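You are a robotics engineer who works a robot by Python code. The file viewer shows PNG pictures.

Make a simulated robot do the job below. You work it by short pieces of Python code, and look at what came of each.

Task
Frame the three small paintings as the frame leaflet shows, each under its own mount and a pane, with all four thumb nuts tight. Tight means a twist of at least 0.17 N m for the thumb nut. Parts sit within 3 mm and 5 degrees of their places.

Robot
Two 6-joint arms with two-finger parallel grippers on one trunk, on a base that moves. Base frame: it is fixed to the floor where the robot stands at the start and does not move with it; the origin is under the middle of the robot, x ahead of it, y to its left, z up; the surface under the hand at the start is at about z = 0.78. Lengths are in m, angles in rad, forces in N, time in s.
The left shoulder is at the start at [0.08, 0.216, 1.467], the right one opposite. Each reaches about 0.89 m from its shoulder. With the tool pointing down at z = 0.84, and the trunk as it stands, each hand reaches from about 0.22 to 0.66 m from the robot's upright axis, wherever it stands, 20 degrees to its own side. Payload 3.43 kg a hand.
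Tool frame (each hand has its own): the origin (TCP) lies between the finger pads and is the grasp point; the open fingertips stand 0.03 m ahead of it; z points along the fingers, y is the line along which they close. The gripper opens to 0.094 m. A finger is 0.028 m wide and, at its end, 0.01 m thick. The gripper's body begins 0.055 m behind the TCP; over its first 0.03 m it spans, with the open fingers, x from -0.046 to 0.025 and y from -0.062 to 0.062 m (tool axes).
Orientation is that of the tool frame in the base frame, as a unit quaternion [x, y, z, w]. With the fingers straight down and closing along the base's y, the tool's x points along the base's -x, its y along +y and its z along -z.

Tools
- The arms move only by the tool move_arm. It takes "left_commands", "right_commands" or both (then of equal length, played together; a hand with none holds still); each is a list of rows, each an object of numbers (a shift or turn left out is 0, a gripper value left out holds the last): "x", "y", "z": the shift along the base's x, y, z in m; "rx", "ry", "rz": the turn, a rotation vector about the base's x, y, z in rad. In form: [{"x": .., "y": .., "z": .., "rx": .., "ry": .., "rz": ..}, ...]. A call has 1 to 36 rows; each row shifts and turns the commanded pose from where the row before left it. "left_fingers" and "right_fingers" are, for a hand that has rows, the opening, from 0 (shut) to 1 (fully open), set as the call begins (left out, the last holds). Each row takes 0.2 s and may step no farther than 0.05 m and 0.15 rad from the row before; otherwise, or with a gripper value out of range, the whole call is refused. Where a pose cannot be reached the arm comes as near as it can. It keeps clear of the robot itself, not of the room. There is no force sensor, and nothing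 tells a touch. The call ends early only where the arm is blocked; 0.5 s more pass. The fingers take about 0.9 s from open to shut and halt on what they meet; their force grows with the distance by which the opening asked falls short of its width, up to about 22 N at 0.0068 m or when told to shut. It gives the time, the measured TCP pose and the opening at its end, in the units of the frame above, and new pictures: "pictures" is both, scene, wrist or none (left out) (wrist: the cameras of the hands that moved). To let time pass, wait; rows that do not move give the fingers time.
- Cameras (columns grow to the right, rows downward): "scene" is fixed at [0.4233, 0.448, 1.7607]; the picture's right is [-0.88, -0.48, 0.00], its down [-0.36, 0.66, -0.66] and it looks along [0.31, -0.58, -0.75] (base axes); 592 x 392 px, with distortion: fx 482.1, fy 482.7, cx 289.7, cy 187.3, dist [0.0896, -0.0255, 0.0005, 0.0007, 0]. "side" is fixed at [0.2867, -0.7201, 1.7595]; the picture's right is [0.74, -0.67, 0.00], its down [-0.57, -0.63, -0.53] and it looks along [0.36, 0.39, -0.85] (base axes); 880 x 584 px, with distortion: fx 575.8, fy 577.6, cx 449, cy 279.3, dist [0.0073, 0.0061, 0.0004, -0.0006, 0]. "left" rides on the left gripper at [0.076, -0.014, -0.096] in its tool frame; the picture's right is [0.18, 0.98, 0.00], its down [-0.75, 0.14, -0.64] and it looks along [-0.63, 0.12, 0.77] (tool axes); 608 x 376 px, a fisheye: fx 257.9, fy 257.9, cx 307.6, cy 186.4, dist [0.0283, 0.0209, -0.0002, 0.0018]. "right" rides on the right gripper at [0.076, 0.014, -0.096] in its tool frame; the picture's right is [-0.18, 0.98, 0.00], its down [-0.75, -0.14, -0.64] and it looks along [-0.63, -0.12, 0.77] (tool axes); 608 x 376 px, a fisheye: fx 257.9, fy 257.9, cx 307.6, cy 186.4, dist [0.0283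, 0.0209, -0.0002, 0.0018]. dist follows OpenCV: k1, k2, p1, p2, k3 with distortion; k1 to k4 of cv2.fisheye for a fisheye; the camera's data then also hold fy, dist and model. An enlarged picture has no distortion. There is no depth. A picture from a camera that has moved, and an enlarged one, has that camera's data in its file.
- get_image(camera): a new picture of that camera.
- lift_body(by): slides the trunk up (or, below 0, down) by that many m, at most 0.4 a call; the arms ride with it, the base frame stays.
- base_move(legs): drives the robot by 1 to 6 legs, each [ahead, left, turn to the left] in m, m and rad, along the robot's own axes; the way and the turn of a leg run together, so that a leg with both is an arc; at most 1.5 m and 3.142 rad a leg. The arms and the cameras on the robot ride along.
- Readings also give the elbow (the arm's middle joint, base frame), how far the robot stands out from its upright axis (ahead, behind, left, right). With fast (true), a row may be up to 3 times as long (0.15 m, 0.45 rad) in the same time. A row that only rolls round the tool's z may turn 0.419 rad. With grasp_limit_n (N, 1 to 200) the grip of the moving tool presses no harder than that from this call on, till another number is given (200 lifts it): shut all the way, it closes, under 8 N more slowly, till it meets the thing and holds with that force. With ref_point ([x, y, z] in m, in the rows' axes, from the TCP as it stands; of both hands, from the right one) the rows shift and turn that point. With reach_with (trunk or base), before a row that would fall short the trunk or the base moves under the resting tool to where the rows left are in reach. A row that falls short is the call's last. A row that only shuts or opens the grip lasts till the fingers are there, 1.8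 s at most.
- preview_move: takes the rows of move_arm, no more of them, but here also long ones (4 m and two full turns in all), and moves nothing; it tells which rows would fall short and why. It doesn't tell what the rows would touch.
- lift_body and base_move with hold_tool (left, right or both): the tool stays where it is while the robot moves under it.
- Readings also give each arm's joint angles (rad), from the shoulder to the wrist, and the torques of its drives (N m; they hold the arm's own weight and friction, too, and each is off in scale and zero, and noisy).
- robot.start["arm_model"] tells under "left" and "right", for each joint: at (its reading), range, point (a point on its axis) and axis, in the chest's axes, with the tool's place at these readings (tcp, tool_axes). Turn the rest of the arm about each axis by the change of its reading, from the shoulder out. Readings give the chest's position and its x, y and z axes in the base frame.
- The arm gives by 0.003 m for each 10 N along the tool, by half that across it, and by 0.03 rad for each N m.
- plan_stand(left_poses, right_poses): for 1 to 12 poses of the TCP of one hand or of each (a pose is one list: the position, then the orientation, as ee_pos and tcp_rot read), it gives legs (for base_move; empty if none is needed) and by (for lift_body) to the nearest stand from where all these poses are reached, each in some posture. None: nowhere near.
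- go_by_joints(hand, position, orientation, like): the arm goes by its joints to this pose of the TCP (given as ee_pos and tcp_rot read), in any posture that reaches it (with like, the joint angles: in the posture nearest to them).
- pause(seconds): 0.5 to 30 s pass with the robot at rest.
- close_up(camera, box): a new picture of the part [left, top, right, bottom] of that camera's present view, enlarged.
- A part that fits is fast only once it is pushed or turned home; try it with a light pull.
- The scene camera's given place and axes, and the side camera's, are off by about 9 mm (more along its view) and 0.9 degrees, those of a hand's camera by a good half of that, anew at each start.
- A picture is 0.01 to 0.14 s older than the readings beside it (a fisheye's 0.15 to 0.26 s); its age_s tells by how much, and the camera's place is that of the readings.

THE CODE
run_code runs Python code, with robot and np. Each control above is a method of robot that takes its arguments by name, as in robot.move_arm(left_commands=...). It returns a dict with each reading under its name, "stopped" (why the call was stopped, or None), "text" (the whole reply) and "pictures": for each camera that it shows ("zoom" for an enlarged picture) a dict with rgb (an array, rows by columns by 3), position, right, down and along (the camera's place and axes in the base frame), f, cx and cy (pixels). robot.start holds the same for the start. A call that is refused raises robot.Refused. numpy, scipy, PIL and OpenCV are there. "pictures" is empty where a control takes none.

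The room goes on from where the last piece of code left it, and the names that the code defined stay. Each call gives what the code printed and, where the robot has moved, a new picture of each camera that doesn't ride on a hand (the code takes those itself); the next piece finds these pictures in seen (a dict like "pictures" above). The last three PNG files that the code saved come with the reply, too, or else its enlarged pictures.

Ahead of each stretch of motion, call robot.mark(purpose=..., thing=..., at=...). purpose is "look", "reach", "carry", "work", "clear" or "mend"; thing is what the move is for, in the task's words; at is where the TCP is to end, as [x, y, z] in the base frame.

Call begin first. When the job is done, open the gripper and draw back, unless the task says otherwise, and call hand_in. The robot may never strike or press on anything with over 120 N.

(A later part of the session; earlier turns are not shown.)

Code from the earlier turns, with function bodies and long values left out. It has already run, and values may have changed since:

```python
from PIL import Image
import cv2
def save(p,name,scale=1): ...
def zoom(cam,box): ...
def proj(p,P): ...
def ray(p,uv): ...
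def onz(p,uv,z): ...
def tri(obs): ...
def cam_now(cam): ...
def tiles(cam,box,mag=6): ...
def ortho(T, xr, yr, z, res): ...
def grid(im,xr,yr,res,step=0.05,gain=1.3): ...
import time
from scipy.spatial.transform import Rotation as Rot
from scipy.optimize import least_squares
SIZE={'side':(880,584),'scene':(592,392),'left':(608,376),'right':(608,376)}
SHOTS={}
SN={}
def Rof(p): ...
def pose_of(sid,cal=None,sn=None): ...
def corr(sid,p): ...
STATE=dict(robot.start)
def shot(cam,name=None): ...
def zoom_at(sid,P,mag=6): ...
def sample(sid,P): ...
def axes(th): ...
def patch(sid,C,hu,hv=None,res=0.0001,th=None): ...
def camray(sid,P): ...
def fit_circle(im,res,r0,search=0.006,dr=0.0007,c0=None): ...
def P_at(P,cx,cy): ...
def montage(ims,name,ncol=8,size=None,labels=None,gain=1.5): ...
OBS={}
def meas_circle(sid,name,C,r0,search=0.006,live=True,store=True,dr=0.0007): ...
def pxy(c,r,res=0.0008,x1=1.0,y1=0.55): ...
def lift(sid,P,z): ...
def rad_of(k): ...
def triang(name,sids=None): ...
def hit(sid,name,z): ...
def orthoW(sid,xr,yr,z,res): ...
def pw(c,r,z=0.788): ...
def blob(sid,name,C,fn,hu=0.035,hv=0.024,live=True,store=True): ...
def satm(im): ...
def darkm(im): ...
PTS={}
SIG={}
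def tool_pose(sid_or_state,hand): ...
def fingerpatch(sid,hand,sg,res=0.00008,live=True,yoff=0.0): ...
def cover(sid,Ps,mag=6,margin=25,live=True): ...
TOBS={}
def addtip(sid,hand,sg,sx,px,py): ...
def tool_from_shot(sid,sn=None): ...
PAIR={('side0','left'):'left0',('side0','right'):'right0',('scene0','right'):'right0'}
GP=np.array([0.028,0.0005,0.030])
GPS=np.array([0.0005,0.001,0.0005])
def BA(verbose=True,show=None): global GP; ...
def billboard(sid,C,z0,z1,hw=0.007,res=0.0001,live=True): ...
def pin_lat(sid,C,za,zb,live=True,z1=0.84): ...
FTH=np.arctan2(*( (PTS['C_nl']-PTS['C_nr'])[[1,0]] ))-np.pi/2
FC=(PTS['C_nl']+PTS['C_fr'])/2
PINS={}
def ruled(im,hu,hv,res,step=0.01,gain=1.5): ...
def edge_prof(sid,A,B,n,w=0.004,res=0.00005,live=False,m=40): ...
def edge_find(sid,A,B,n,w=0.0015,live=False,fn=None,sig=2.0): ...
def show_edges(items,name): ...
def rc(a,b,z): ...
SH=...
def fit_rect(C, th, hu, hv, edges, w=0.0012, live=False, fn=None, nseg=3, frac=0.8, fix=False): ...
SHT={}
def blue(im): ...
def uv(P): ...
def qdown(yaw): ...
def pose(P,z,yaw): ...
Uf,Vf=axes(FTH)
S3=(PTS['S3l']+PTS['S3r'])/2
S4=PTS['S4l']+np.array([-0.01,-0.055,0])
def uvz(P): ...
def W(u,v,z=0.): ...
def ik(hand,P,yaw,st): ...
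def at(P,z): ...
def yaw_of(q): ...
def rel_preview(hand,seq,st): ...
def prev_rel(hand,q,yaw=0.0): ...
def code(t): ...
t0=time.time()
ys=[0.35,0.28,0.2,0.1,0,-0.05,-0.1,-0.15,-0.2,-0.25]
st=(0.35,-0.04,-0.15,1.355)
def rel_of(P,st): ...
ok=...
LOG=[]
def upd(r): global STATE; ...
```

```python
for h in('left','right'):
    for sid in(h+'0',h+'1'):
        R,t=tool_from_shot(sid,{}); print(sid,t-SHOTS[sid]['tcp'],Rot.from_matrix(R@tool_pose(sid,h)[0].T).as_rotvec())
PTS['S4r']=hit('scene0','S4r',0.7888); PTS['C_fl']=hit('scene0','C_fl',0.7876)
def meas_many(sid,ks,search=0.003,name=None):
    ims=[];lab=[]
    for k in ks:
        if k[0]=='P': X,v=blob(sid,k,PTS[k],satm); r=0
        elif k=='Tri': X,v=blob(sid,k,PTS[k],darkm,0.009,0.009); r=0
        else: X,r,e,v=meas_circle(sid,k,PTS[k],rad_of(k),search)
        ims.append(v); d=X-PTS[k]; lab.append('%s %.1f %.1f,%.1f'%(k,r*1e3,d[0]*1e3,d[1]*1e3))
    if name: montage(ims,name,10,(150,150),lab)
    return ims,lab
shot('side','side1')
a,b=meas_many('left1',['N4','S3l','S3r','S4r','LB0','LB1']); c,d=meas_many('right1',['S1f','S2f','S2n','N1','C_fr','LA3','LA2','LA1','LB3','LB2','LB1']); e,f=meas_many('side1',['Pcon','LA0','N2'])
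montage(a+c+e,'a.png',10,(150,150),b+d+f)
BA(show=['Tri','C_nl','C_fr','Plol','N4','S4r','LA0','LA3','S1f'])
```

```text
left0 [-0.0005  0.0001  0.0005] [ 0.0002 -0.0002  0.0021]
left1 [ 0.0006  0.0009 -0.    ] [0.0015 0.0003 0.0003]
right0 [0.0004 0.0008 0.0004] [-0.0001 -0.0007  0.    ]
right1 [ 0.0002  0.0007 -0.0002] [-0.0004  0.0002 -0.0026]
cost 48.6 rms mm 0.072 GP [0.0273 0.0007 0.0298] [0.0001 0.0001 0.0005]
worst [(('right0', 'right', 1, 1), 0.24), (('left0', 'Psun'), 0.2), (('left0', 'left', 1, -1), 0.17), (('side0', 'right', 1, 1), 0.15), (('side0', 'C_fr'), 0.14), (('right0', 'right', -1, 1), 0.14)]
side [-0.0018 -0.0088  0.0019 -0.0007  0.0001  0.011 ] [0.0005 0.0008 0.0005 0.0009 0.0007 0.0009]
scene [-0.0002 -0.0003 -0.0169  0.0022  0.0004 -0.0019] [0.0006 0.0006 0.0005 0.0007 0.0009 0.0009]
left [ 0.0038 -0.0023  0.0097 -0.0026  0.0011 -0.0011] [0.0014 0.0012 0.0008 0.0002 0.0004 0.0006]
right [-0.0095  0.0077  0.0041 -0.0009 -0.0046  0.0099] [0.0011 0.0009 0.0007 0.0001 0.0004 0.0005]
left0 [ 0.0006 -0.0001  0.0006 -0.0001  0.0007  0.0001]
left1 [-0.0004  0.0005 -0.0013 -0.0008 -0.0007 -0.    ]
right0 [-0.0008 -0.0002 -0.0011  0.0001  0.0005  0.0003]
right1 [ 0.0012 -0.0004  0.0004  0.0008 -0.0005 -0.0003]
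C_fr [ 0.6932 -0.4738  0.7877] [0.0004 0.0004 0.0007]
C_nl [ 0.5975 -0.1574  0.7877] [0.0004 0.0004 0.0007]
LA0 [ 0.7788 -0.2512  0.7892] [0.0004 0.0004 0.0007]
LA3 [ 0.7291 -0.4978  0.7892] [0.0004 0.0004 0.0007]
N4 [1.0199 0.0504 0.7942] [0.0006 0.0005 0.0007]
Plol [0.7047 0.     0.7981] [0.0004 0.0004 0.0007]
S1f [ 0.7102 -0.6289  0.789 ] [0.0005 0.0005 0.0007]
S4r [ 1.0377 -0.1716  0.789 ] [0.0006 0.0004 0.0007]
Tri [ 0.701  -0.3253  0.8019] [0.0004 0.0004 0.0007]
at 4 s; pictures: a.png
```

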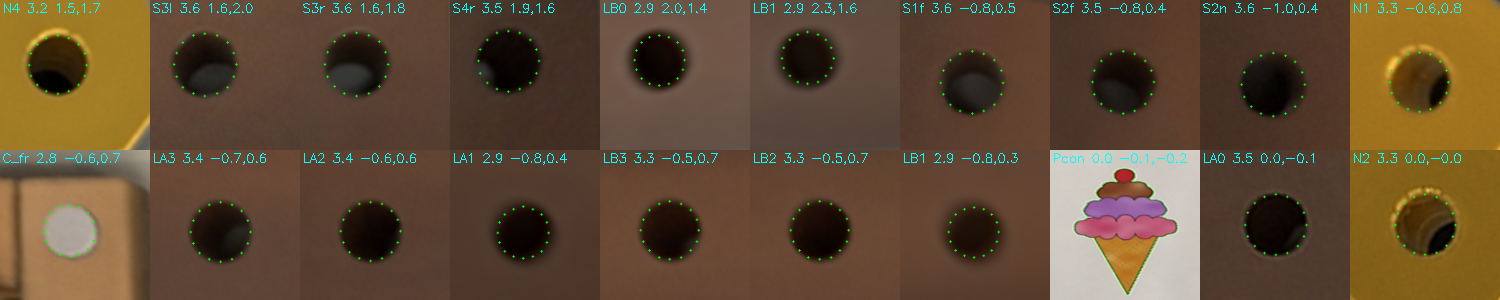

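```python
def remap_all():
    global FC,FTH,Uf,Vf
    P=[];M=[]
    for iu,a in enumerate((-0.056,0.056)):
        for iv,b in enumerate((0.126,0.042,-0.042,-0.126)):
            Uf,Vf=axes(FTH); C=FC+a*Uf+b*Vf; k='nf'[iu]+str(iv); A=[];B=[]
            for sid in('scene0','side0','right0'):
                if sid=='side0' and k in('n0','n1'): continue
                if sid=='right0' and k in('f0','f1','n1'): continue
                X,s,w,v=pin_lat(sid,C,0.805,0.813,live=False); A.append(s[:2]);B.append(s[:2]@X[:2])
            if len(A)>1: P.append(np.linalg.lstsq(np.array(A),np.array(B),rcond=None)[0]); M.append((a,b))
    P=np.array(P);M=np.array(M)
    s=least_squares(lambda x:(x[:2]+x[3]*(M[:,:1]*axes(x[2])[0][:2]+M[:,1:]*axes(x[2])[1][:2])-P).ravel(),[FC[0],FC[1],FTH,1.])
    FC=np.r_[s.x[:2],PTS['Tri'][2]]; FTH=s.x[2]; Uf,Vf=axes(FTH); print('frame',s.x,np.abs(s.fun).max())
    for iu,a in enumerate((-0.056,0.056)):
        for iv,b in enumerate((0.126,0.042,-0.042,-0.126)): PINS['nf'[iu]+str(iv)]=FC+s.x[3]*(a*Uf+b*Vf)
    zp=PTS['Plol'][2]
    for k in SH:
        if k[0]=='g': continue
        C=SH[k].copy(); C[2]=zp if k in('sun','lol','con') else zp-0.001
        if k=='con': ed=[('scene0','far',0),('scene0','right',0),('side0','left',0),('scene0','near',0)]
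        else: ed=[('scene0','far',0),('side0','far',0),('scene0','right',0),('side0','left',0),('scene0','near',0),('side0','near',0)]
        r=fit_rect(C,FTH,0.0445,0.029,ed); print(k,r[0],'%.4f %.2f %.2f rms %.2f'%(r[1],r[2]*2e3,r[3]*2e3,r[4]*1e3)); SH[k]=r[0]; SHT[k]=r[1]
remap_all()
print(np.linalg.norm(PTS['LA0']-PTS['LA3']),np.linalg.norm(PTS['LB0']-PTS['LB3']),[np.linalg.norm(PTS[a]-PTS[b]) for a,b in(('S1f','S1n'),('S2f','S2n'),('S3l','S3r'),('S4l','S4r'))])
C=SH['g1'].copy(); 
cover('left1',[C+a*Uf+b*Vf for a in(-0.01,0.02,0.05) for b in np.arange(-0.12,0.13,0.04)])
Image.fromarray(ruled(patch('left1',C,0.055,0.135,0.0002,FTH)[0],0.055,0.135,0.0002,gain=1.4)).save('a.png')
im=patch('scene0',C,0.055,0.135,0.0002,FTH)[0]; q=np.clip((im[...,2]/(im[...,0]+1)-0.4)*450,0,255)[...,None].repeat(3,-1)
Image.fromarray(ruled(q,0.055,0.135,0.0002,gain=1)).save('b.png')
```

```text
frame [ 0.6453 -0.3156 -0.1695  0.9979] 4.785016883024351e-05
sun [0.7174 0.0857 0.7981] -0.1696 88.92 57.91 rms 0.03
lol [0.6997 0.0008 0.7981] -0.1696 88.86 57.94 rms 0.02
con [ 0.6879 -0.0856  0.7981] -0.1697 88.97 58.05 rms 0.01
yel [0.8236 0.0739 0.7971] -0.1692 88.82 57.77 rms 0.02
pin [ 0.8005 -0.0187  0.7971] -0.1698 88.82 57.85 rms 0.04
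blu [ 0.7912 -0.1034  0.7971] -0.1690 88.79 57.96 rms 0.03
0.25157848757984635 0.2516064428194838 [np.float64(0.11182883464212541), np.float64(0.11183308045664538), np.float64(0.11176254928861583), np.float64(0.11194072525133857)]
at 4 s; pictures: a.png, b.png
```

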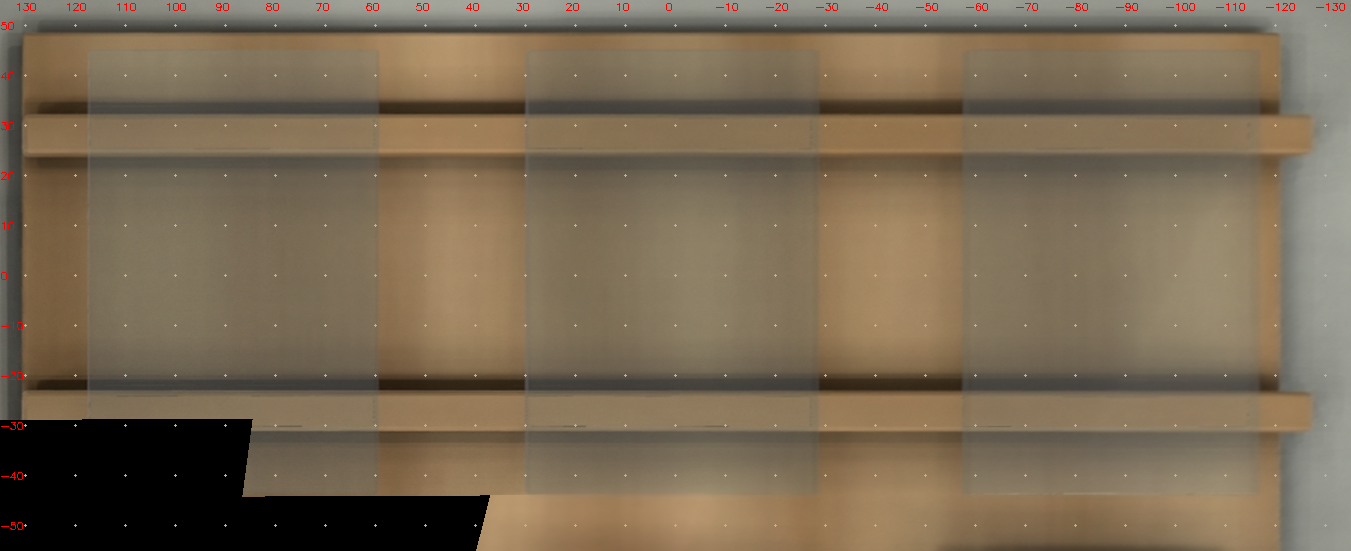

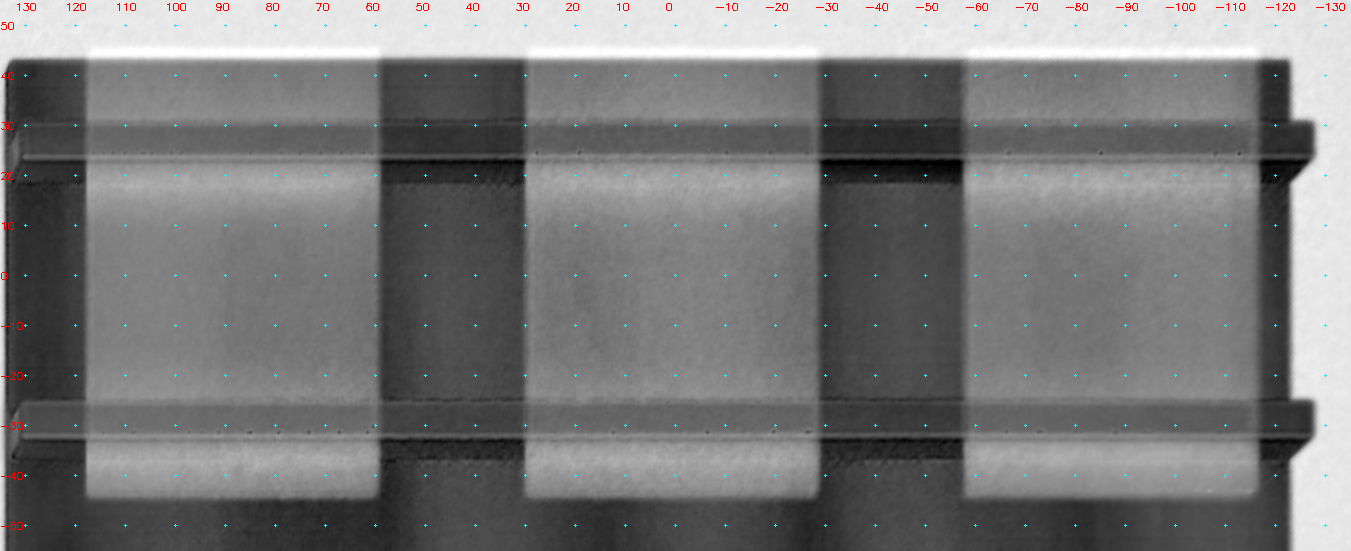

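```python
g1=SH['g1']+0.0006*Uf+0.0003*Vf; g1[2]=0.7971
SH['g1']=g1; SH['g0']=g1+0.0878*Vf; SH['g2']=g1-0.0875*Vf
for k in('g0','g1','g2'): SHT[k]=FTH
EST={}
def read_est():
    for h in('left','right'): EST[h]=[np.array(STATE[h+'_ee_pos']),yaw_of(STATE[h+'_tcp_rot'])]
def dense(pts,rad):
    pts=[np.asarray(p,float) for p in pts]; out=[pts[0]]
    for i in range(1,len(pts)-1):
        a,b,c=pts[i-1],pts[i],pts[i+1]; la,lc=np.linalg.norm(a-b),np.linalg.norm(c-b)
        r=rad[i-1] if hasattr(rad,'__len__') else rad
        ra,rc_=r if hasattr(r,'__len__') else (r,r)
        ra=min(ra,la*(1 if i==1 else 0.5)); rc_=min(rc_,lc*(1 if i==len(pts)-2 else 0.5))
        p0=b+(a-b)/max(la,1e-9)*ra; p2=b+(c-b)/max(lc,1e-9)*rc_
        for t in np.linspace(0,1,21): out.append((1-t)**2*p0+2*t*(1-t)*b+t*t*p2)
    out.append(pts[-1]); out=np.array(out); s=np.r_[0,np.cumsum(np.linalg.norm(np.diff(out,axis=0),axis=1))]
    keep=np.r_[True,np.diff(s)>1e-9]; return out[keep],s[keep]
def path(p0,wps,dyaw=0.0,rad=0.03,smax=0.04,s0=0.006,s1=0.004,k=0.55,yspan=(0.1,0.9),n=None):
    P,s=dense([p0]+list(wps),rad); L=s[-1]
    if L<1e-6: 
        m=max(1,int(np.ceil(abs(dyaw)/0.14))); return np.zeros((m,3)),np.full(m,dyaw/m)
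    ss=np.linspace(0,L,2001); step=np.minimum(smax,np.minimum(s0+k*1.3*ss,s1+k*(L-ss)))
    f=np.clip((ss/L-yspan[0])/(yspan[1]-yspan[0]),0,1); yw=dyaw*(0.5*f+0.5*f*f*(3-2*f))
    step=np.minimum(step,0.135/np.maximum(np.abs(np.gradient(yw,ss)),1e-9))
    T=np.r_[0,np.cumsum(np.diff(ss)/step[1:])]; m=max(n or 1,int(np.ceil(T[-1])))
    sk=np.interp(np.linspace(0,T[-1],m+1),T,ss)
    Q=np.stack([np.interp(sk,s,P[:,i]) for i in range(3)],1); Y=np.interp(sk,ss,yw)
    return np.diff(Q,axis=0),np.diff(Y)
def rows_of(d,y): return [dict(x=float(a[0]),y=float(a[1]),z=float(a[2]),rz=float(b)) for a,b in zip(d,y)]
def run(plans,fingers={},check=True,**kw):
    n=max(len(p[0]) for p in plans.values()); args={}
    for h,(d,y) in plans.items():
        args[h+'_commands']=rows_of(d,y)+[dict(x=0.0)]*(n-len(d))
    if check and n>2:
        t=robot.preview_move(**args)['text']
        if 'short' in t: raise RuntimeError(t)
    for h,v in fingers.items(): args[h+'_fingers']=float(v)/0.094
    r=upd(robot.move_arm(**args,**kw))
    for h,(d,y) in plans.items(): EST[h]=[EST[h][0]+d.sum(0),EST[h][1]+y.sum()]
    for h in plans: print('t',r['t'],h,'n',n,'read',r[h+'_ee_pos'],'err mm',np.round(1e3*(r[h+'_ee_pos']-EST[h][0]),1),'yaw %.4f'%yaw_of(r[h+'_tcp_rot']),'open',r[h+'_opening'])
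    return r
def plan(h,wps,yaw=None,**kw): return path(EST[h][0],wps,0.0 if yaw is None else yaw-EST[h][1],**kw)
def mark(p,thing,P): robot.mark(purpose=p,thing=thing,at=[float(v) for v in P])
ZS=0.7951; TIP=0.0298
G=at(SH['lol'],ZS+TIP-0.0008)
mark('reach','the lolly painting',G)
r=upd(robot.lift_body(by=-0.112)); read_est(); print(r['text'])
pl=plan('left',[at(G,0.872)+0.1*Uf+0.05*Vf,at(G,0.86),G],FTH,rad=[0.1,(0.06,0.025)])
pr=plan('right',[W(0.62,-0.565,0.872)],n=12)
r=run({'left':pl,'right':pr},{'left':0.068}); print(r['text'])
sid=shot('left'); print(sid); save(SHOTS[sid]['pic'],'a.png',2)
```

```text
t: 6.0
left_ee_pos: [0.9955, 0.0987, 0.9524]
left_tcp_rot: [0.169, 0.986, 0.0, 0.0]
left_opening: 0.094
left_joint angles: [0.391, 0.513, 0.0, 1.492, 0.0, -2.005, -0.391]
left_joint torques: [-0.54, 16.87, 0.51, 7.11, 0.03, -0.16, 0.01]
left_elbow: [0.6932, 0.0847, 1.0561]
right_ee_pos: [0.6589, -0.6541, 0.9186]
right_tcp_rot: [0.169, 0.986, 0.0, 0.0]
right_opening: 0.0939
right_joint angles: [0.445, 0.321, 0.0, 1.686, 0.0, -2.007, -0.445]
right_joint torques: [1.05, 15.0, -1.17, 6.71, -0.15, -0.01, 0.06]
right_elbow: [0.4454, -0.4426, 1.0228]
trunk travel left (down, up): [-0.686, 0.154]
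robot x, y, heading: [0.3342, -0.1069, -0.341]
stands out: [0.606, 0.356, 0.473, 0.472]
chest position: [0.3348, -0.1045, 1.3546]
chest axes: [[0.9426, -0.3338, 0.0], [0.3338, 0.9426, 0.0], [0.0, 0.0, 1.0]]
Traceback (most recent call last):
  File "code24", line 51, in <module>
    r=run({'left':pl,'right':pr},{'left':0.068}); print(r['text'])
  File "code24", line 37, in run
    if 'short' in t: raise RuntimeError(t)
                     ^^^^^^^^^^^^^^^^^^^^^
RuntimeError: left hand would fall short: row 3 (row 3: joint 5 at its end (1 is at the shoulder); short by 0.035 m and 0.017 rad; another posture of the arm reaches the last pose; with reach_with the robot looks for a place from which the rows are in reach)
at 6 s; pictures: scene, side
```

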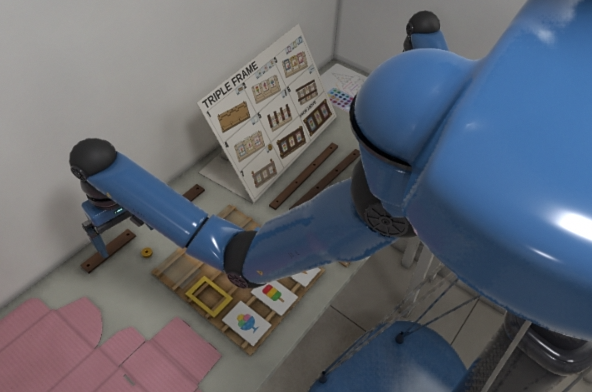

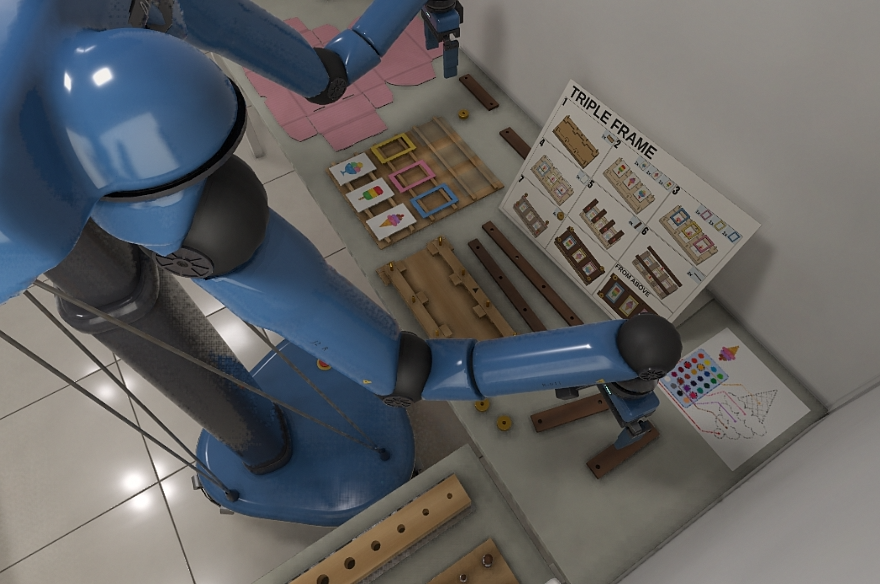

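```python
shot('left','left2'); shot('right','right2')
a,b=meas_many('left2',['N4','S3l','S3r','S4r']); c,d=meas_many('right2',['S1f','S2f','S2n','N1','LA3','LB3','LB2'])
montage(a+c,'b.png',11,(150,150),b+d)
p0=EST['left'][0]
pl=plan('left',[at(p0+(G-p0)*0.27,0.878),at(G,0.858),G],FTH,rad=[0.08,(0.06,0.022)])
pr=plan('right',[W(0.62,-0.565,0.872)],n=12)
mark('reach','the lolly painting',G)
r=run({'left':pl,'right':pr},{'left':0.068}); print(r['text'])
sid=shot('left'); print(sid); save(SHOTS[sid]['pic'],'a.png',2)
```

```text
t 8.9 left n 13 read [0.701, -0.0013, 0.8225] err mm [ 1.3 -2.1 -1.6] yaw -0.1723 open 0.0682
t 8.9 right n 13 read [0.5028, -0.6703, 0.8714] err mm [-1.4  0.1 -0.6] yaw -0.3395 open 0.0939
t: 8.9
left_ee_pos: [0.701, -0.0013, 0.8225]
left_tcp_rot: [0.086, 0.996, 0.002, 0.0]
left_opening: 0.0682
left_joint angles: [0.014, -0.349, 0.0, 2.119, -0.005, -1.77, 0.154]
left_joint torques: [-0.1, 2.29, 0.51, 7.8, 0.06, -0.21, -0.04]
left_elbow: [0.3987, 0.0997, 1.0038]
right_ee_pos: [0.5028, -0.6703, 0.8714]
right_tcp_rot: [0.169, 0.986, 0.0, 0.0]
right_opening: 0.0939
right_joint angles: [0.775, 0.075, 0.0, 1.862, 0.0, -1.937, -0.775]
right_joint torques: [0.82, 11.71, -1.22, 6.92, -0.17, -0.14, 0.07]
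right_elbow: [0.372, -0.3927, 0.9965]
left joints allow a turn about the tool's z of: [3.142, -2.793]
right joints allow a turn about the tool's z of: [3.665, -2.094]
trunk travel left (down, up): [-0.686, 0.154]
robot x, y, heading: [0.3342, -0.1069, -0.341]
stands out: [0.401, 0.356, 0.357, 0.539]
chest position: [0.3349, -0.1046, 1.3545]
chest axes: [[0.9427, -0.3338, -0.0001], [0.3338, 0.9427, 0.0], [0.0001, -0.0001, 1.0]]
left9
at 9 s; pictures: scene, side, b.png, a.png
```

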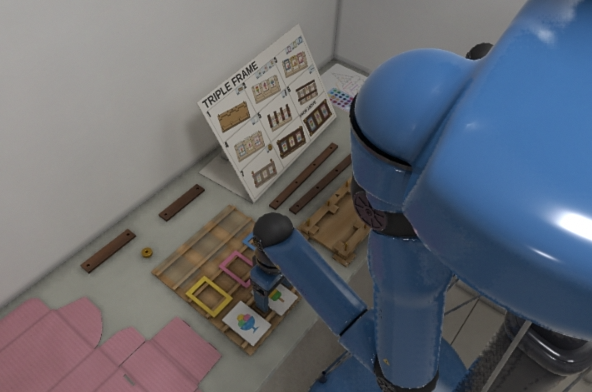

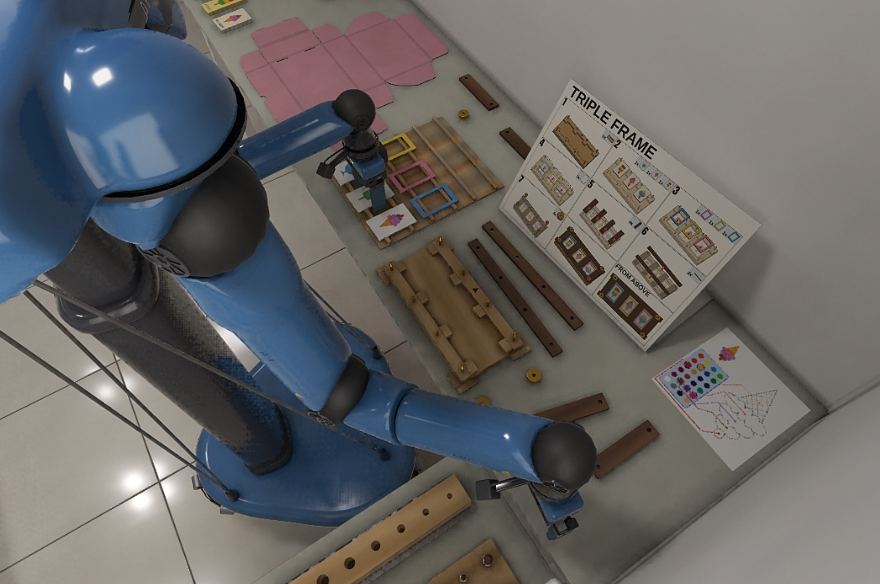

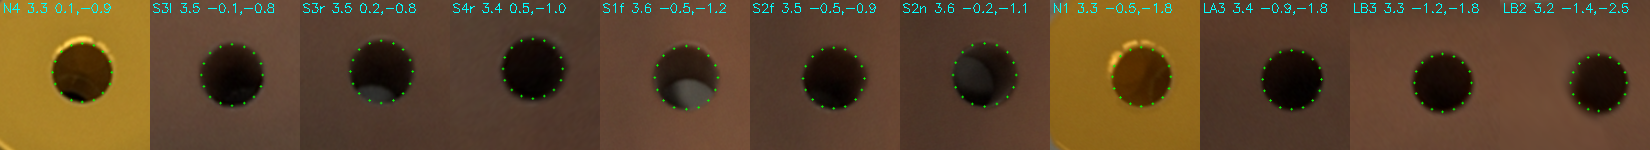

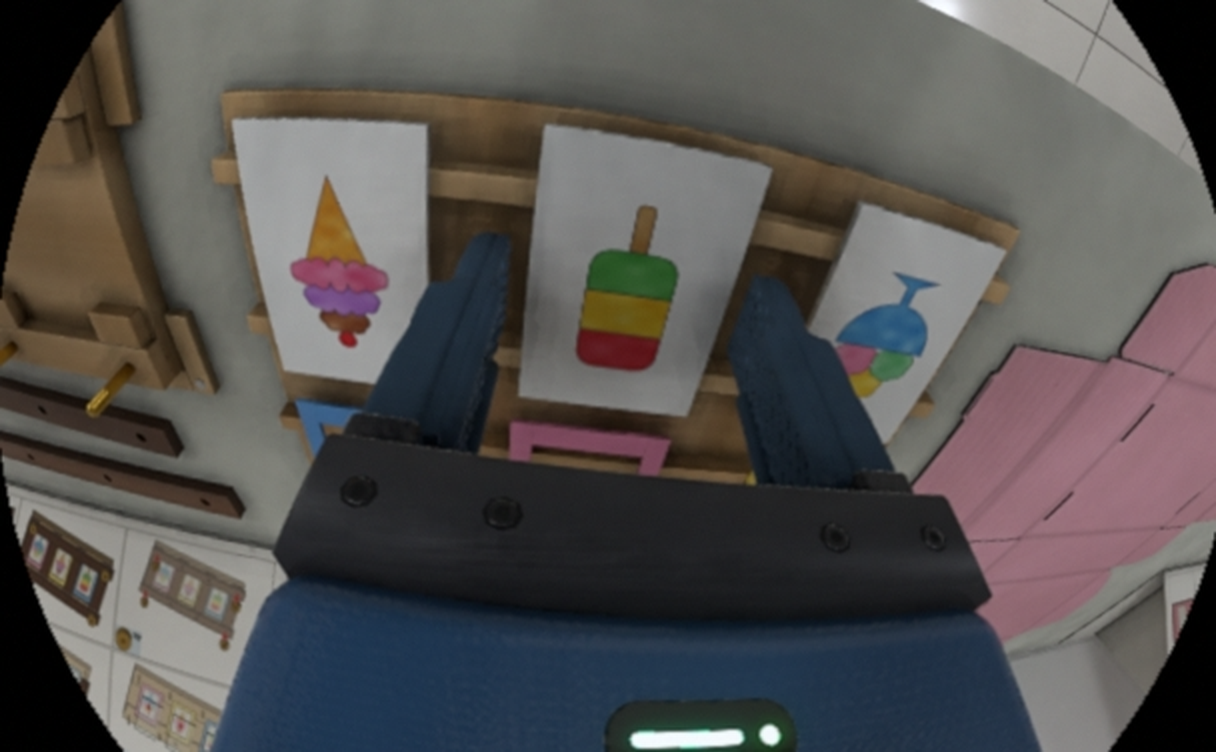

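```python
def ray_box(o,P,lo,hi):
    d=P-o; t0=(np.array(lo)-o)/np.where(np.abs(d)<1e-12,1e-12,d); t1=(np.array(hi)-o)/np.where(np.abs(d)<1e-12,1e-12,d)
    tn=np.minimum(t0,t1).max(-1); tf=np.maximum(t0,t1).min(-1); return (tn<tf)&(tn<0.995)&(tf>0)
def tool_of(sid,hand):
    if SHOTS[sid]['cam']==hand: return tool_from_shot(sid)
    return tool_pose(sid,hand)
def visible(sid,P,boxes=(),m=0.0015):
    P=np.atleast_2d(P); R,o=pose_of(sid); s=SHOTS[sid]; ok=np.ones(len(P),bool)
    px=proj(corr(sid,s['pic']),P); Wd,H=SIZE[s['cam']]; ok&=(px[:,0]>8)&(px[:,0]<Wd-8)&(px[:,1]>6)&(px[:,1]<H-6)
    if s['cam'] in('left','right'): ok&=np.hypot(px[:,0]-304,px[:,1]-188)<255
    for hand in('left','right'):
        Rt,t=tool_of(sid,hand); op=s['state'][hand+'_opening']; ol=Rt.T@(o-t); Pl=(P-t)@Rt; h=op/2
        B=[([-0.046,-0.056,-0.25],[0.025+m,0.056,-0.055+m])]
        for sg in(1,-1):
            for lo,hi in(([-0.014-m,h-m,0],[0.014+m,h+0.011+m,0.03+m]),([-0.016-m,h-0.002-m,-0.06],[0.016+m,h+0.017+m,0.006])):
                B.append((lo,hi) if sg>0 else ([lo[0],-hi[1],lo[2]],[hi[0],-lo[1],hi[2]]))
        for lo,hi in B: ok&=~ray_box(ol,Pl,lo,hi)
    for C,th,hu,hv,z0,z1 in boxes:
        U,V=axes(th); Rb=np.stack([U,V,[0,0,1.]],1); c=np.r_[C[:2],0]
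        ok&=~ray_box(Rb.T@(o-c),(P-c)@Rb,[-hu-m,-hv-m,z0],[hu+m,hv+m,z1])
    return ok
def rect_segs(C,th,hu,hv,sides=('far','near','left','right'),seg=0.012,frac=0.88,thick=None,o=None,tag=None):
    U,V=axes(th); out=[]
    for side in sides:
        n,t,h,ht={'far':(U,V,hu,hv),'near':(-U,V,hu,hv),'left':(V,U,hv,hu),'right':(-V,U,hv,hu)}[side]
        ts=np.linspace(-frac,frac,max(1,int(round(2*frac*ht/seg)))+1)*ht
        for a,b in zip(ts[:-1],ts[1:]):
            M=C+n*h
            if thick and o is not None and (o-M)@n>0: M=M-[0,0,thick]
            out.append((M+a*t,M+b*t,n,side))
    return out
def measure_segs(sid,segs,w,boxes=(),fn=None,gmin=0.5,live=True,sig=2.0):
    M=[]
    for A,B,n,tag in segs:
        if not visible(sid,np.array([A,B,(A+B)/2]),boxes).all(): continue
        off,g=edge_find(sid,A,B,n,w,live=live,fn=fn,sig=sig)
        if g<gmin or abs(off)>w*0.95: continue
        M.append(dict(P=(A+B)/2,n=n,ray=camray(sid,(A+B)/2+off*n),off=off,g=g,tag=tag))
    return M
def pnp(sid,M,pts=(),st=0.003,sr=0.004,sig=0.00008,quiet=False):
    def f(x):
        R,o=pose_of(sid,None,{sid:x}); r=[]
        for m in M:
            d=R@m['ray']
            if 'pin' in m: 
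                r.append(np.cross(d[:2]/np.linalg.norm(d[:2]),(m['P']-o)[:2])/sig*m.get('w',1)); continue
            X=o+d*(m['P'][2]-o[2])/d[2]; r.append((X-m['P'])@m['n']/sig*m.get('w',1)*abs(d[2]))
        for P,ray_ in pts:
            d=R@ray_; X=o+d*(P[2]-o[2])/d[2]; r+=list((X-P)[:2]/sig*abs(d[2])*1.5)
        return np.r_[r,x[:3]/sr,x[3:]/st]
    s=least_squares(f,SN.get(sid,np.zeros(6)),loss='soft_l1',f_scale=1.0,x_scale=0.001); SN[sid]=s.x
    sd=np.sqrt(np.diag(np.linalg.pinv(s.jac.T@s.jac))); res=s.fun[:-6]*sig*1e3
    if not quiet: print('pnp',sid,'n',len(res),'rms %.3f med %.3f'%(np.sqrt(np.mean(res**2)),np.median(np.abs(res))),'corr',np.round(s.x*1e3,1),'sd',np.round(sd*1e3,2))
    return res
def tool_report(sid,setest=True):
    R,t=tool_from_shot(sid); yaw=np.arctan2(-R[0,1],R[1,1]); tip=t+R[:,2]*TIP; U,V=axes(yaw)
    print('tool',sid,'tcp',t,'tip',tip,'yaw %.4f'%yaw,'lean ahead %.4f left %.4f'%(R[:,2]@U,R[:,2]@V),'vs read',np.round(1e3*(t-SHOTS[sid]['tcp']),1))
    if setest: EST[SHOTS[sid]['cam']]=[tip+[0,0,TIP],yaw]
    return R,t,tip,yaw
def overlay(sid,M,name,C,hu,hv,res=0.00015,th=None):
    th=FTH if th is None else th
    im,P=patch(sid,C,hu,hv,res,th); im=np.clip(im*1.5,0,255).astype(np.uint8); U,V=axes(th); R,o=pose_of(sid)
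    for m in M:
        d=R@m['ray']; X=o+d*(C[2]-o[2])/d[2]; cv2.circle(im,(int(round((hv-(X-C)@V)/res)),int(round((hu-(X-C)@U)/res))),2,(0,255,0),-1)
    Image.fromarray(im).save(name)
THK={k:(0.003 if k in('sun','lol','con') else 0.002) for k in SH}
RACK=set(SH)
def rack_pnp(sid,w=(0.003,0.0008)):
    for ww in w:
        o=pose_of(sid)[1]; M=[]
        for k in RACK:
            if k[0]=='g': M+=measure_segs(sid,rect_segs(SH[k],SHT[k],0.0444,0.029,thick=THK[k],o=o),ww,fn=blue,gmin=0.3,sig=3)
            else:
                M+=measure_segs(sid,rect_segs(SH[k],SHT[k],0.04445,0.02897),ww)
        res=pnp(sid,M,quiet=ww!=w[-1])
    return M,res
M,res=rack_pnp('left9'); tool_report('left9'); print(np.round(res,2))
overlay('left9',M,'a.png',SH['lol'],0.08,0.125)
shot('side','side2'); save(zoom_at('side2',SH['lol']-0.03*Vf,9),'b.png',1.5)
print('want tip',at(SH['lol'],ZS-0.0008))
```

```text
pnp left9 n 52 rms 0.100 med 0.047 corr [ 4.5  8.7 -0.2  1.   1.   1.5] sd [0.54 0.93 0.54 0.04 0.04 0.04]
tool left9 tcp [ 0.7013 -0.0001  0.8261] tip [0.7011 0.0001 0.7963] yaw -0.1720 lean ahead -0.0082 left 0.0061 vs read [0.3 1.2 3.6]
[-0.02 -0.48  0.1   0.1   0.08 -0.06 -0.05  0.08  0.03 -0.01 -0.06 -0.1  -0.14 -0.18  0.06  0.05  0.04  0.03  0.08  0.02 -0.04 -0.1  -0.15 -0.17 -0.08 -0.05
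  0.11  0.12  0.13  0.12  0.02  0.02  0.   -0.01  0.08  0.03 -0.01 -0.04 -0.06 -0.09 -0.11  0.   -0.   -0.   -0.01 -0.02 -0.03 -0.03 -0.01 -0.01 -0.02 -0.03]
want tip [0.6997 0.0008 0.7943]
at 9 s; pictures: a.png, b.png
```

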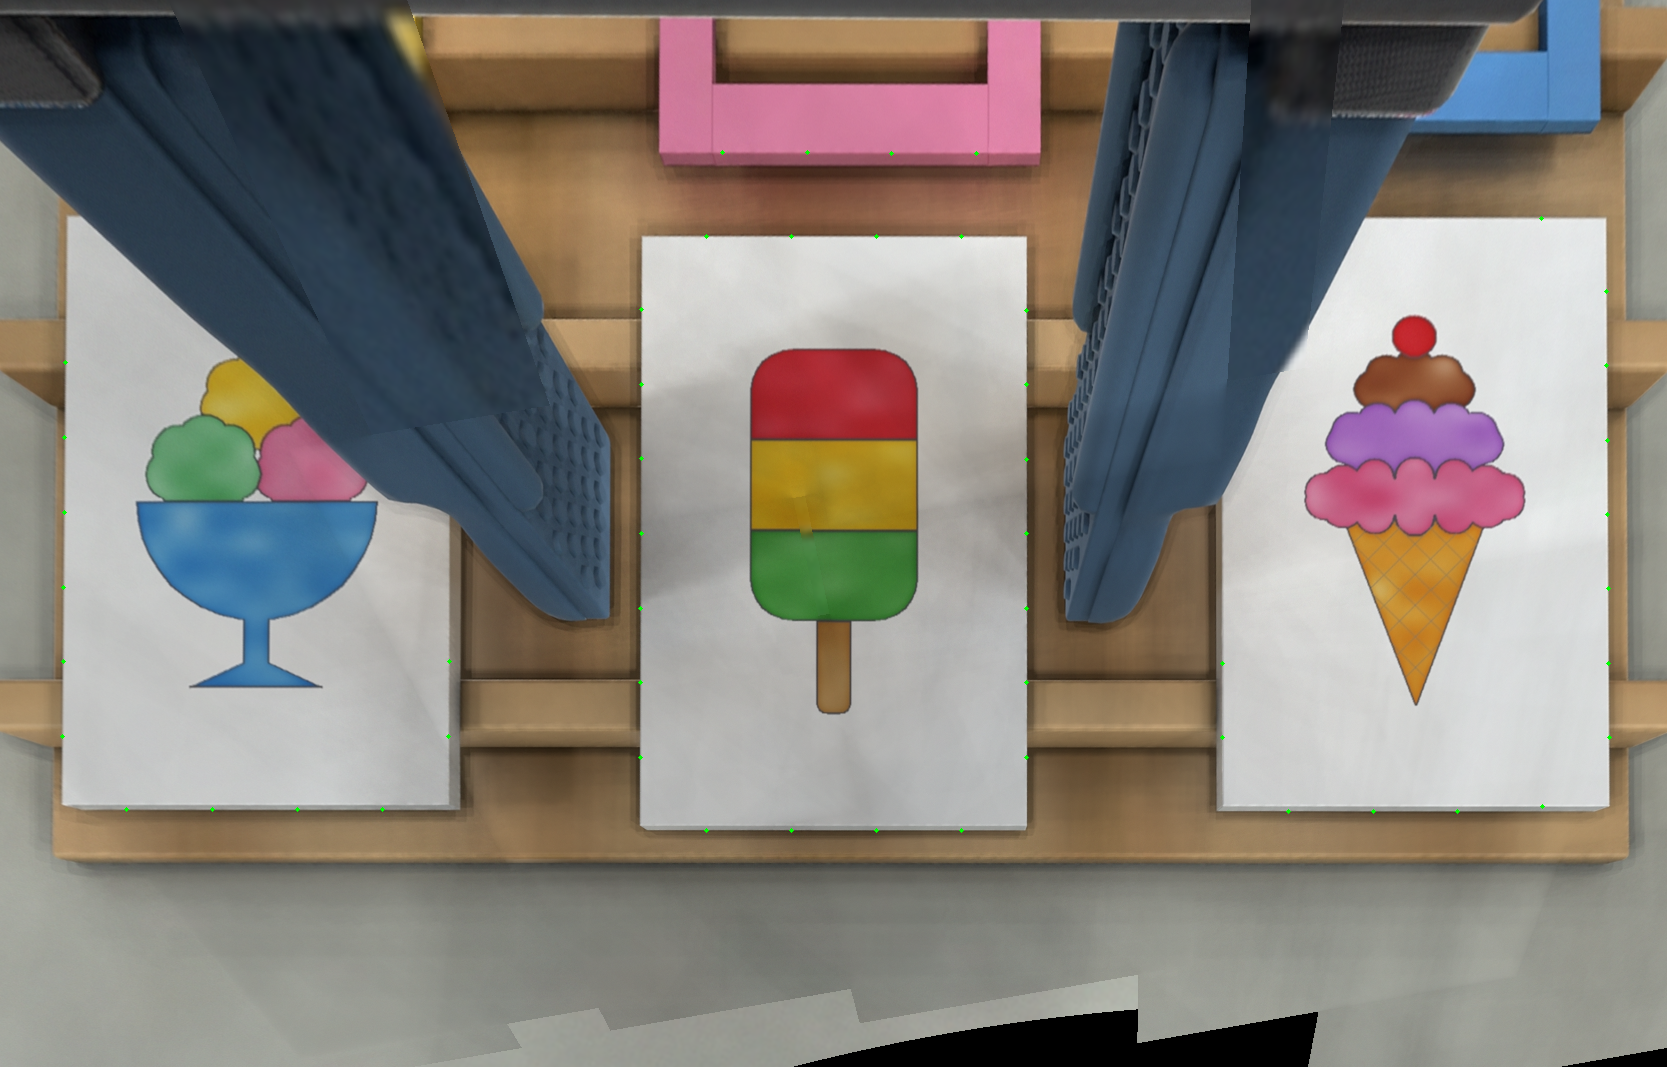

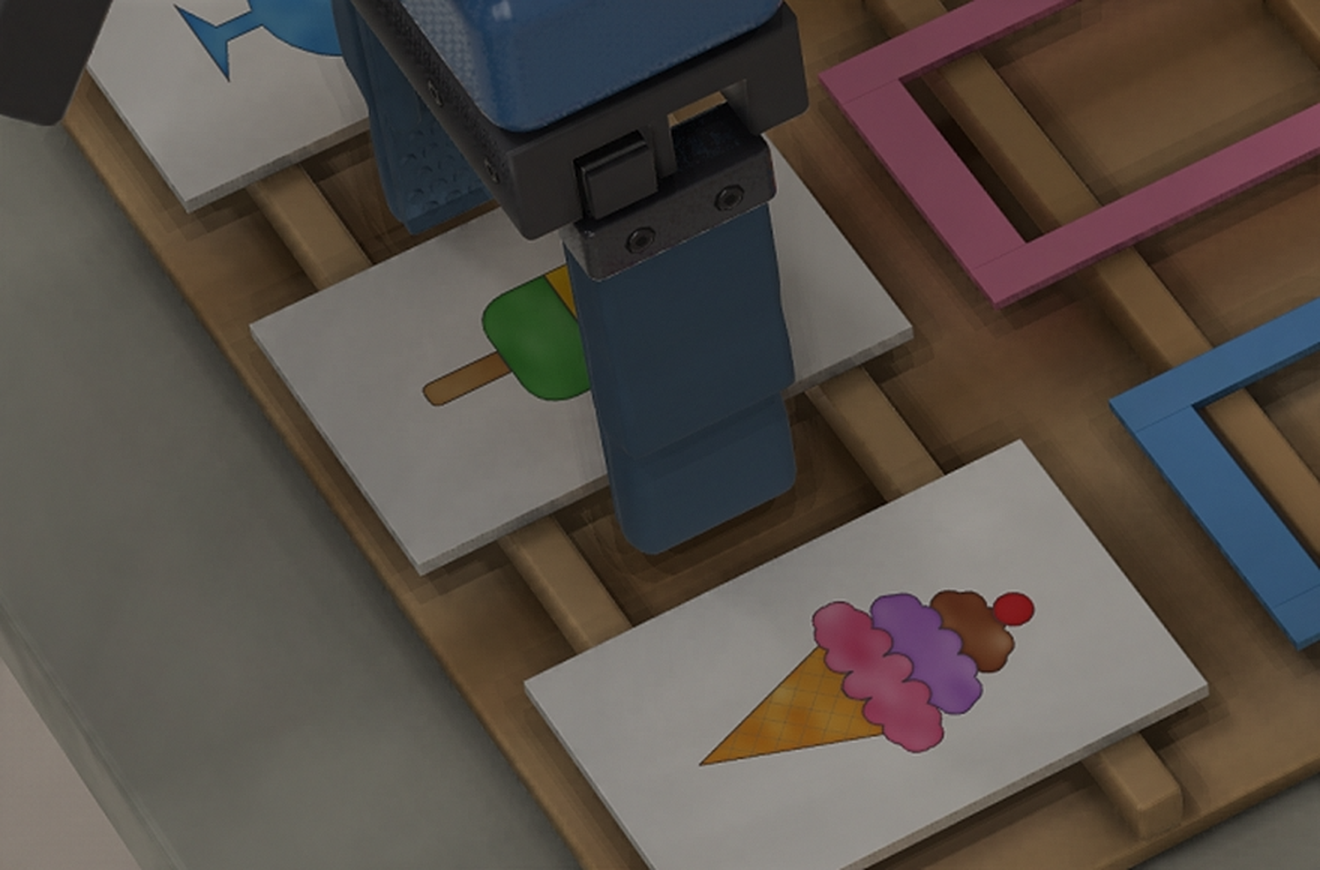

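```python
def rack_pnp(sid,w=(0.003,0.0006),extra=(),pts=()):
    for ww in w:
        o=pose_of(sid)[1]; M=[]
        for k in RACK:
            if k[0]=='g': M+=measure_segs(sid,rect_segs(SH[k],SHT[k],0.0444,0.029,thick=THK[k],o=o),ww,fn=blue,gmin=0.3,sig=3)
            elif k in('sun','lol','con'): M+=measure_segs(sid,rect_segs(SH[k],SHT[k],0.04445,0.02897,thick=THK[k],o=o),ww)
            else:
                sg=rect_segs(SH[k],SHT[k],0.04445,0.02897)
                if ww>0.001: sg=[s for s in sg if (o-s[0])@s[2]<0]
                M+=measure_segs(sid,sg,ww)
        res=pnp(sid,M+list(extra),pts=pts,quiet=ww!=w[-1])
    return M,res
pts=[]
for k in('Plol','Pcon'):
    X,v=blob('left9',k,PTS[k],satm,store=False); pts.append((PTS[k],camray('left9',X))); print(k,X-PTS[k])
for k in('C_fl','LA0','LB0'):
    X,r,e,v=meas_circle('left9',k,PTS[k],rad_of(k),0.003,store=False); print(k,X-PTS[k],r,e)
M,res=rack_pnp('left9',pts=pts); tool_report('left9'); print(np.round(res,2))
for k in('C_fl','LA0','LB0'):
    X,r,e,v=meas_circle('left9',k,PTS[k],rad_of(k),0.003,store=False); print(k,X-PTS[k],r,e)
def tippatch(sid,hsid,sg,res=0.00005):
    R,t=tool_from_shot(hsid); hand=SHOTS[hsid]['cam']; op=SHOTS[hsid]['state'][hand+'_opening']
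    a=np.arange(-0.02,0.02,res); b=np.arange(0.018,0.037,res)
    P=t+np.stack(np.broadcast_arrays(a[None,:],sg*(op/2+GP[1]),b[:,None]),-1)@R.T
    cover(sid,[P[0,0],P[0,-1],P[-1,0],P[-1,-1]],margin=5); im=sample(sid,P)*2.2
    for x in(-GP[0]/2,GP[0]/2): cv2.drawMarker(im,(int((x+0.02)/res),int((GP[2]-0.018)/res)),(255,0,0),0,15,1)
    return im,P
montage([tippatch('left9','left9',1)[0],tippatch('left9','left9',-1)[0],tippatch('side2','left9',1)[0]],'a.png',2,None,gain=1)
```

```text
Plol [ 0.0004 -0.0001  0.    ]
Pcon [ 0.0004 -0.      0.    ]
C_fl [-0.0002  0.001  -0.    ] 0.0027474077671298114 5.020069353969135e-05
LA0 [-0.0011  0.002   0.    ] 0.003237788438147437 0.0001047858255105867
LB0 [-0.0022  0.0026  0.    ] 0.0031859353516856875 0.00010477680440431971
pnp left9 n 56 rms 0.030 med 0.012 corr [3.1 0.3 0.3 0.2 1.1 1.6] sd [0.4  0.77 0.36 0.03 0.03 0.03]
tool left9 tcp [0.7005 0.0001 0.8262] tip [0.7005 0.0003 0.7964] yaw -0.1714 lean ahead 0.0003 left 0.0062 vs read [-0.5  1.4  3.7]
[-0.07 -0.03 -0.01 -0.02 -0.03 -0.05 -0.04 -0.01 -0.01 -0.    0.    0.    0.01  0.01  0.    0.01  0.01  0.   -0.03 -0.03 -0.01 -0.01 -0.    0.   -0.08 -0.09
 -0.01 -0.    0.   -0.   -0.01 -0.01 -0.02 -0.02  0.   -0.   -0.01 -0.01  0.01  0.01  0.01 -0.01  0.   -0.   -0.01 -0.02 -0.03 -0.03 -0.02 -0.02 -0.02 -0.03
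 -0.1  -0.01 -0.07 -0.03]
C_fl [-0.      0.0002  0.    ] 0.0027676574108128488 4.3336352559173546e-05
LA0 [-0.0002  0.0001  0.    ] 0.003313872445213984 8.57347898793524e-05
LB0 [-0.0002  0.0001  0.    ] 0.0032643961473560346 8.010497355641171e-05
at 9 s; pictures: a.png
```

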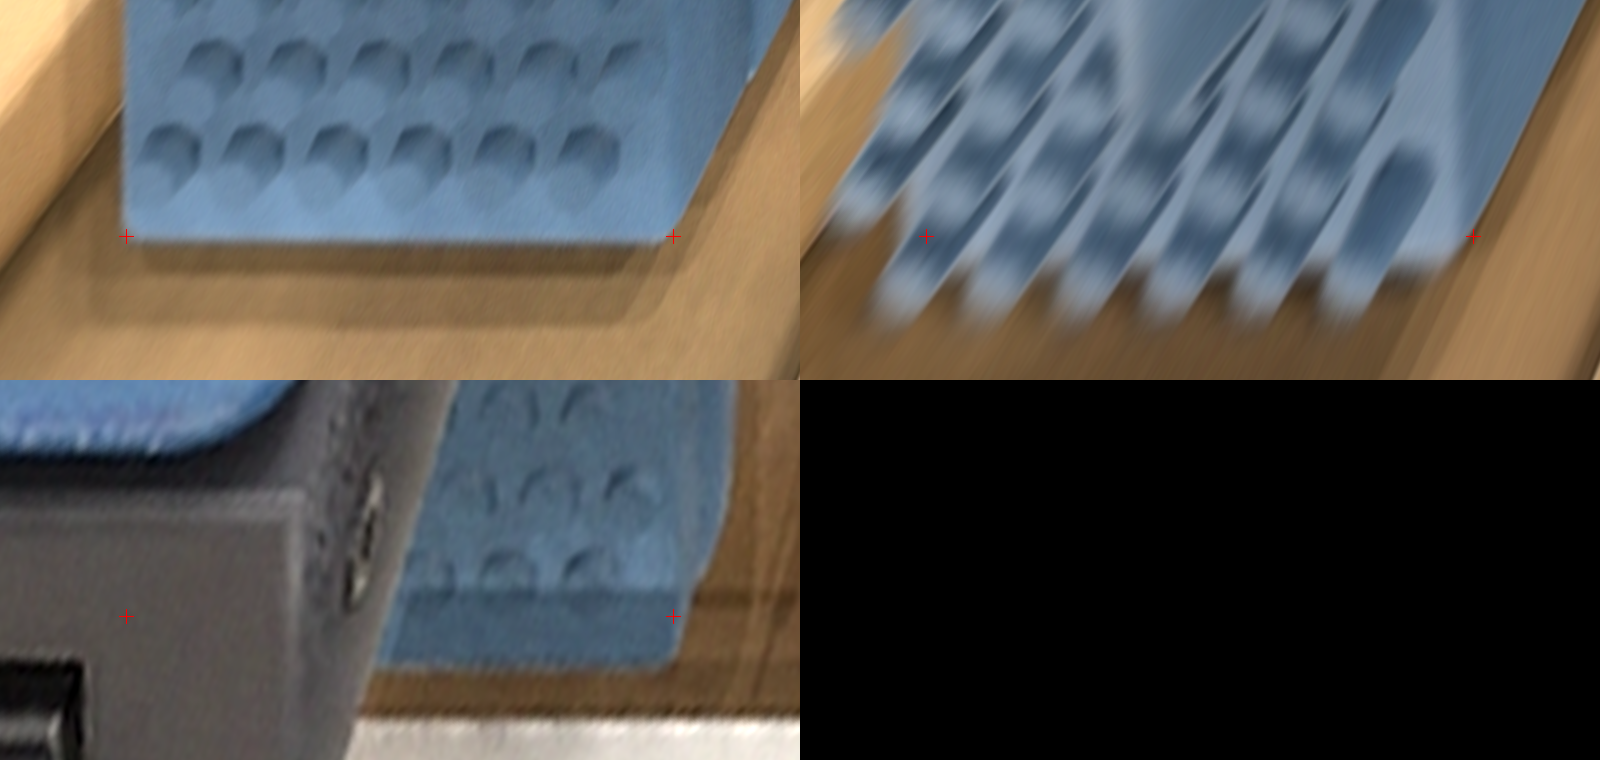

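```python
AM=robot.start['arm_model']
def fk(st,h):
    m=AM[h]; R=np.eye(3); t=np.zeros(3)
    for q,q0,p,a in zip(st[h+'_joint angles'],m['at'],m['point'],m['axis']):
        if np.linalg.norm(a)<0.5: continue
        Rj=Rot.from_rotvec(np.array(a)/np.linalg.norm(a)*(q-q0)).as_matrix(); p=np.array(p)
        t=t+R@(p-Rj@p); R=R@Rj
    Rc=np.array(st['chest axes']).T; return Rc@R@np.array(m['tool_axes']).T,np.array(st['chest position'])+Rc@(R@np.array(m['tcp'])+t)
for sid,sg,sx,px,py in(('left9',1,-1,125,241),('left9',1,1,672,241),('left9',-1,1,657,262),('side2',1,1,677,288)):
    P=tippatch(sid,'left9',sg)[1]; TOBS[(sid,'left',sx,sg)]=camray(sid,P_at(P,px,py))
PAIR[('side2','left')]='left9'
def virt(sid,keys):
    for k in keys:
        U,V=axes(SHT[k])
        for i,(a,b) in enumerate(((1,1),(1,-1),(-1,1),(-1,-1))):
            P=SH[k]+a*0.0445*U+b*0.029*V; nm='v%s%d'%(k,i)
            for s in('scene0','side0'):
                if (s,nm) not in OBS: OBS[(s,nm)]=camray(s,P)
            OBS[(sid,nm)]=camray(sid,P)
virt('left9',['lol','con','sun'])
for k in('C_fl','LA0','LB0'): meas_circle('left9',k,PTS[k],rad_of(k),0.002); SIG[('left9',k)]=0.0001
SNT=0.001; SNR=0.0015; GPS[:]=[0.0003,0.002,0.0002]
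OLD={k:v.copy() for k,v in PTS.items()}
BA(show=['Tri','C_nl','C_fr','Plol','N4','S4r','LA0','LA3','S1f'])
for sid in('left0','left1','left2','left9','right0','right1','right2'):
    h=SHOTS[sid]['cam']; st=SHOTS[sid]['state']; R,t=tool_from_shot(sid); Rc,tc=tool_from_shot(sid,{}); Rf,tf=fk(st,h); Rr,tr=tool_pose(sid,h)
    print(sid,'cam',np.round(1e3*(tc-t),1),'read',np.round(1e3*(tr-t),1),'fk',np.round(1e3*(tf-t),1),'| rot',*[np.round(1e3*Rot.from_matrix(X@R.T).as_rotvec(),1) for X in(Rc,Rr,Rf)])
tool_report('left9');
```

```text
cost 68.7 rms mm 0.144 GP [0.0274 0.0007 0.03  ] [0.0001 0.0001 0.0002]
worst [(('side2', 'left', 1, 1), 1.61), (('right0', 'right', 1, 1), 0.25), (('left0', 'left', 1, -1), 0.25), (('left9', 'left', 1, -1), 0.2), (('scene0', 'C_fl'), 0.16), (('left0', 'left', 1, 1), 0.15)]
side [-0.002  -0.0091  0.002  -0.0002  0.0005  0.0109] [0.0004 0.0008 0.0007 0.001  0.0007 0.0011]
scene [-0.0001 -0.0003 -0.017   0.0025  0.0005 -0.0013] [0.0006 0.0006 0.0006 0.0008 0.0008 0.0011]
left [ 0.0037 -0.0013  0.0107 -0.0028  0.0011 -0.0013] [0.0012 0.001  0.0007 0.0002 0.0002 0.0004]
right [-0.0086  0.0082  0.0041 -0.001  -0.0045  0.0098] [0.0012 0.0011 0.0008 0.0002 0.0002 0.0003]
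left0 [-0.0003 -0.0004  0.0008 -0.0002  0.0004  0.    ]
left1 [-0.0013  0.0008 -0.0009 -0.0009 -0.0012 -0.0004]
left2 [ 0.0002  0.0004 -0.001  -0.0002  0.0003 -0.0002]
left9 [ 0.0014 -0.0003  0.0007  0.0002  0.0008  0.0011]
right0 [-0.0014 -0.0008 -0.0013  0.      0.0001  0.0001]
right1 [ 0.001  -0.0001  0.0004  0.0009 -0.0011 -0.0007]
right2 [ 0.0013 -0.0003 -0.0005  0.0001  0.0005  0.0004]
C_fr [ 0.6931 -0.4743  0.7873] [0.0005 0.0005 0.0006]
C_nl [ 0.5973 -0.1578  0.7873] [0.0004 0.0004 0.0006]
LA0 [ 0.7787 -0.2516  0.7889] [0.0005 0.0004 0.0006]
LA3 [ 0.729  -0.4982  0.7889] [0.0005 0.0005 0.0006]
N4 [1.0197 0.0499 0.7938] [0.0006 0.0005 0.0006]
Plol [ 0.7045 -0.0004  0.7978] [0.0005 0.0005 0.0006]
S1f [ 0.7101 -0.6294  0.7886] [0.0005 0.0006 0.0006]
S4r [ 1.0375 -0.172   0.7886] [0.0006 0.0005 0.0006]
Tri [ 0.7008 -0.3257  0.8015] [0.0005 0.0005 0.0006]
left0 cam [ 0.2 -0.4 -0. ] read [ 0.7 -0.5 -0.5] fk [ 1.6 -1.2 -0.9] | rot [ 0.3  0.4 -0.8] [ 0.2  0.6 -2.8] [ 0.2 -1.4 -0.8]
left1 cam [0.9 1.2 0.4] read [0.3 0.3 0.4] fk [ 0.2  0.3 -0.2] | rot [ 1.3 -0.8  0.9] [-0.2 -1.   0.6] [-1.2 -1.8 -0.2]
left2 cam [ 0.2 -0.3  0.2] read [ 0.4  0.5 -0.5] fk [-0.  -0.1 -0.5] | rot [-0.2 -0.4  1. ] [-0.2 -1.4  0.5] [-0.2 -1.7 -0.4]
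left9 cam [-0.2 -0.8 -1.1] read [ 0.5 -1.  -3.2] fk [-0.7 -0.3 -2.6] | rot [-1.4  0.3 -0.7] [-0.4  1.5 -1.2] [ 0.3  0.  -0.3]
right0 cam [-0.  -0.1 -0.1] read [-0.4 -0.8 -0.5] fk [ 0.5 -2.2 -1.7] | rot [1.4 0.8 1.3] [1.5 1.5 1.2] [ 1.4 -0.5  1.3]
right1 cam [-0.9  1.1  0.7] read [-1.1  0.4  0.9] fk [-0.7  0.2 -0.2] | rot [-1.   0.1 -0.4] [-0.6 -0.   2.2] [-1.7 -0.7  1.4]
right2 cam [-0.1 -0.5 -0.4] read [-0.8 -0.8 -0.3] fk [-1.4 -1.3 -0.6] | rot [-1.3  0.3  0.5] [ 0.6 -0.5  1.9] [ 0.4 -0.7  1.1]
tool left9 tcp [ 0.7005 -0.0003  0.8257] tip [ 0.7006 -0.0001  0.7959] yaw -0.1711 lean ahead 0.0011 left 0.0046 vs read [-0.5  1.   3.2]
at 9 s; pictures: none, as the robot has not moved
```

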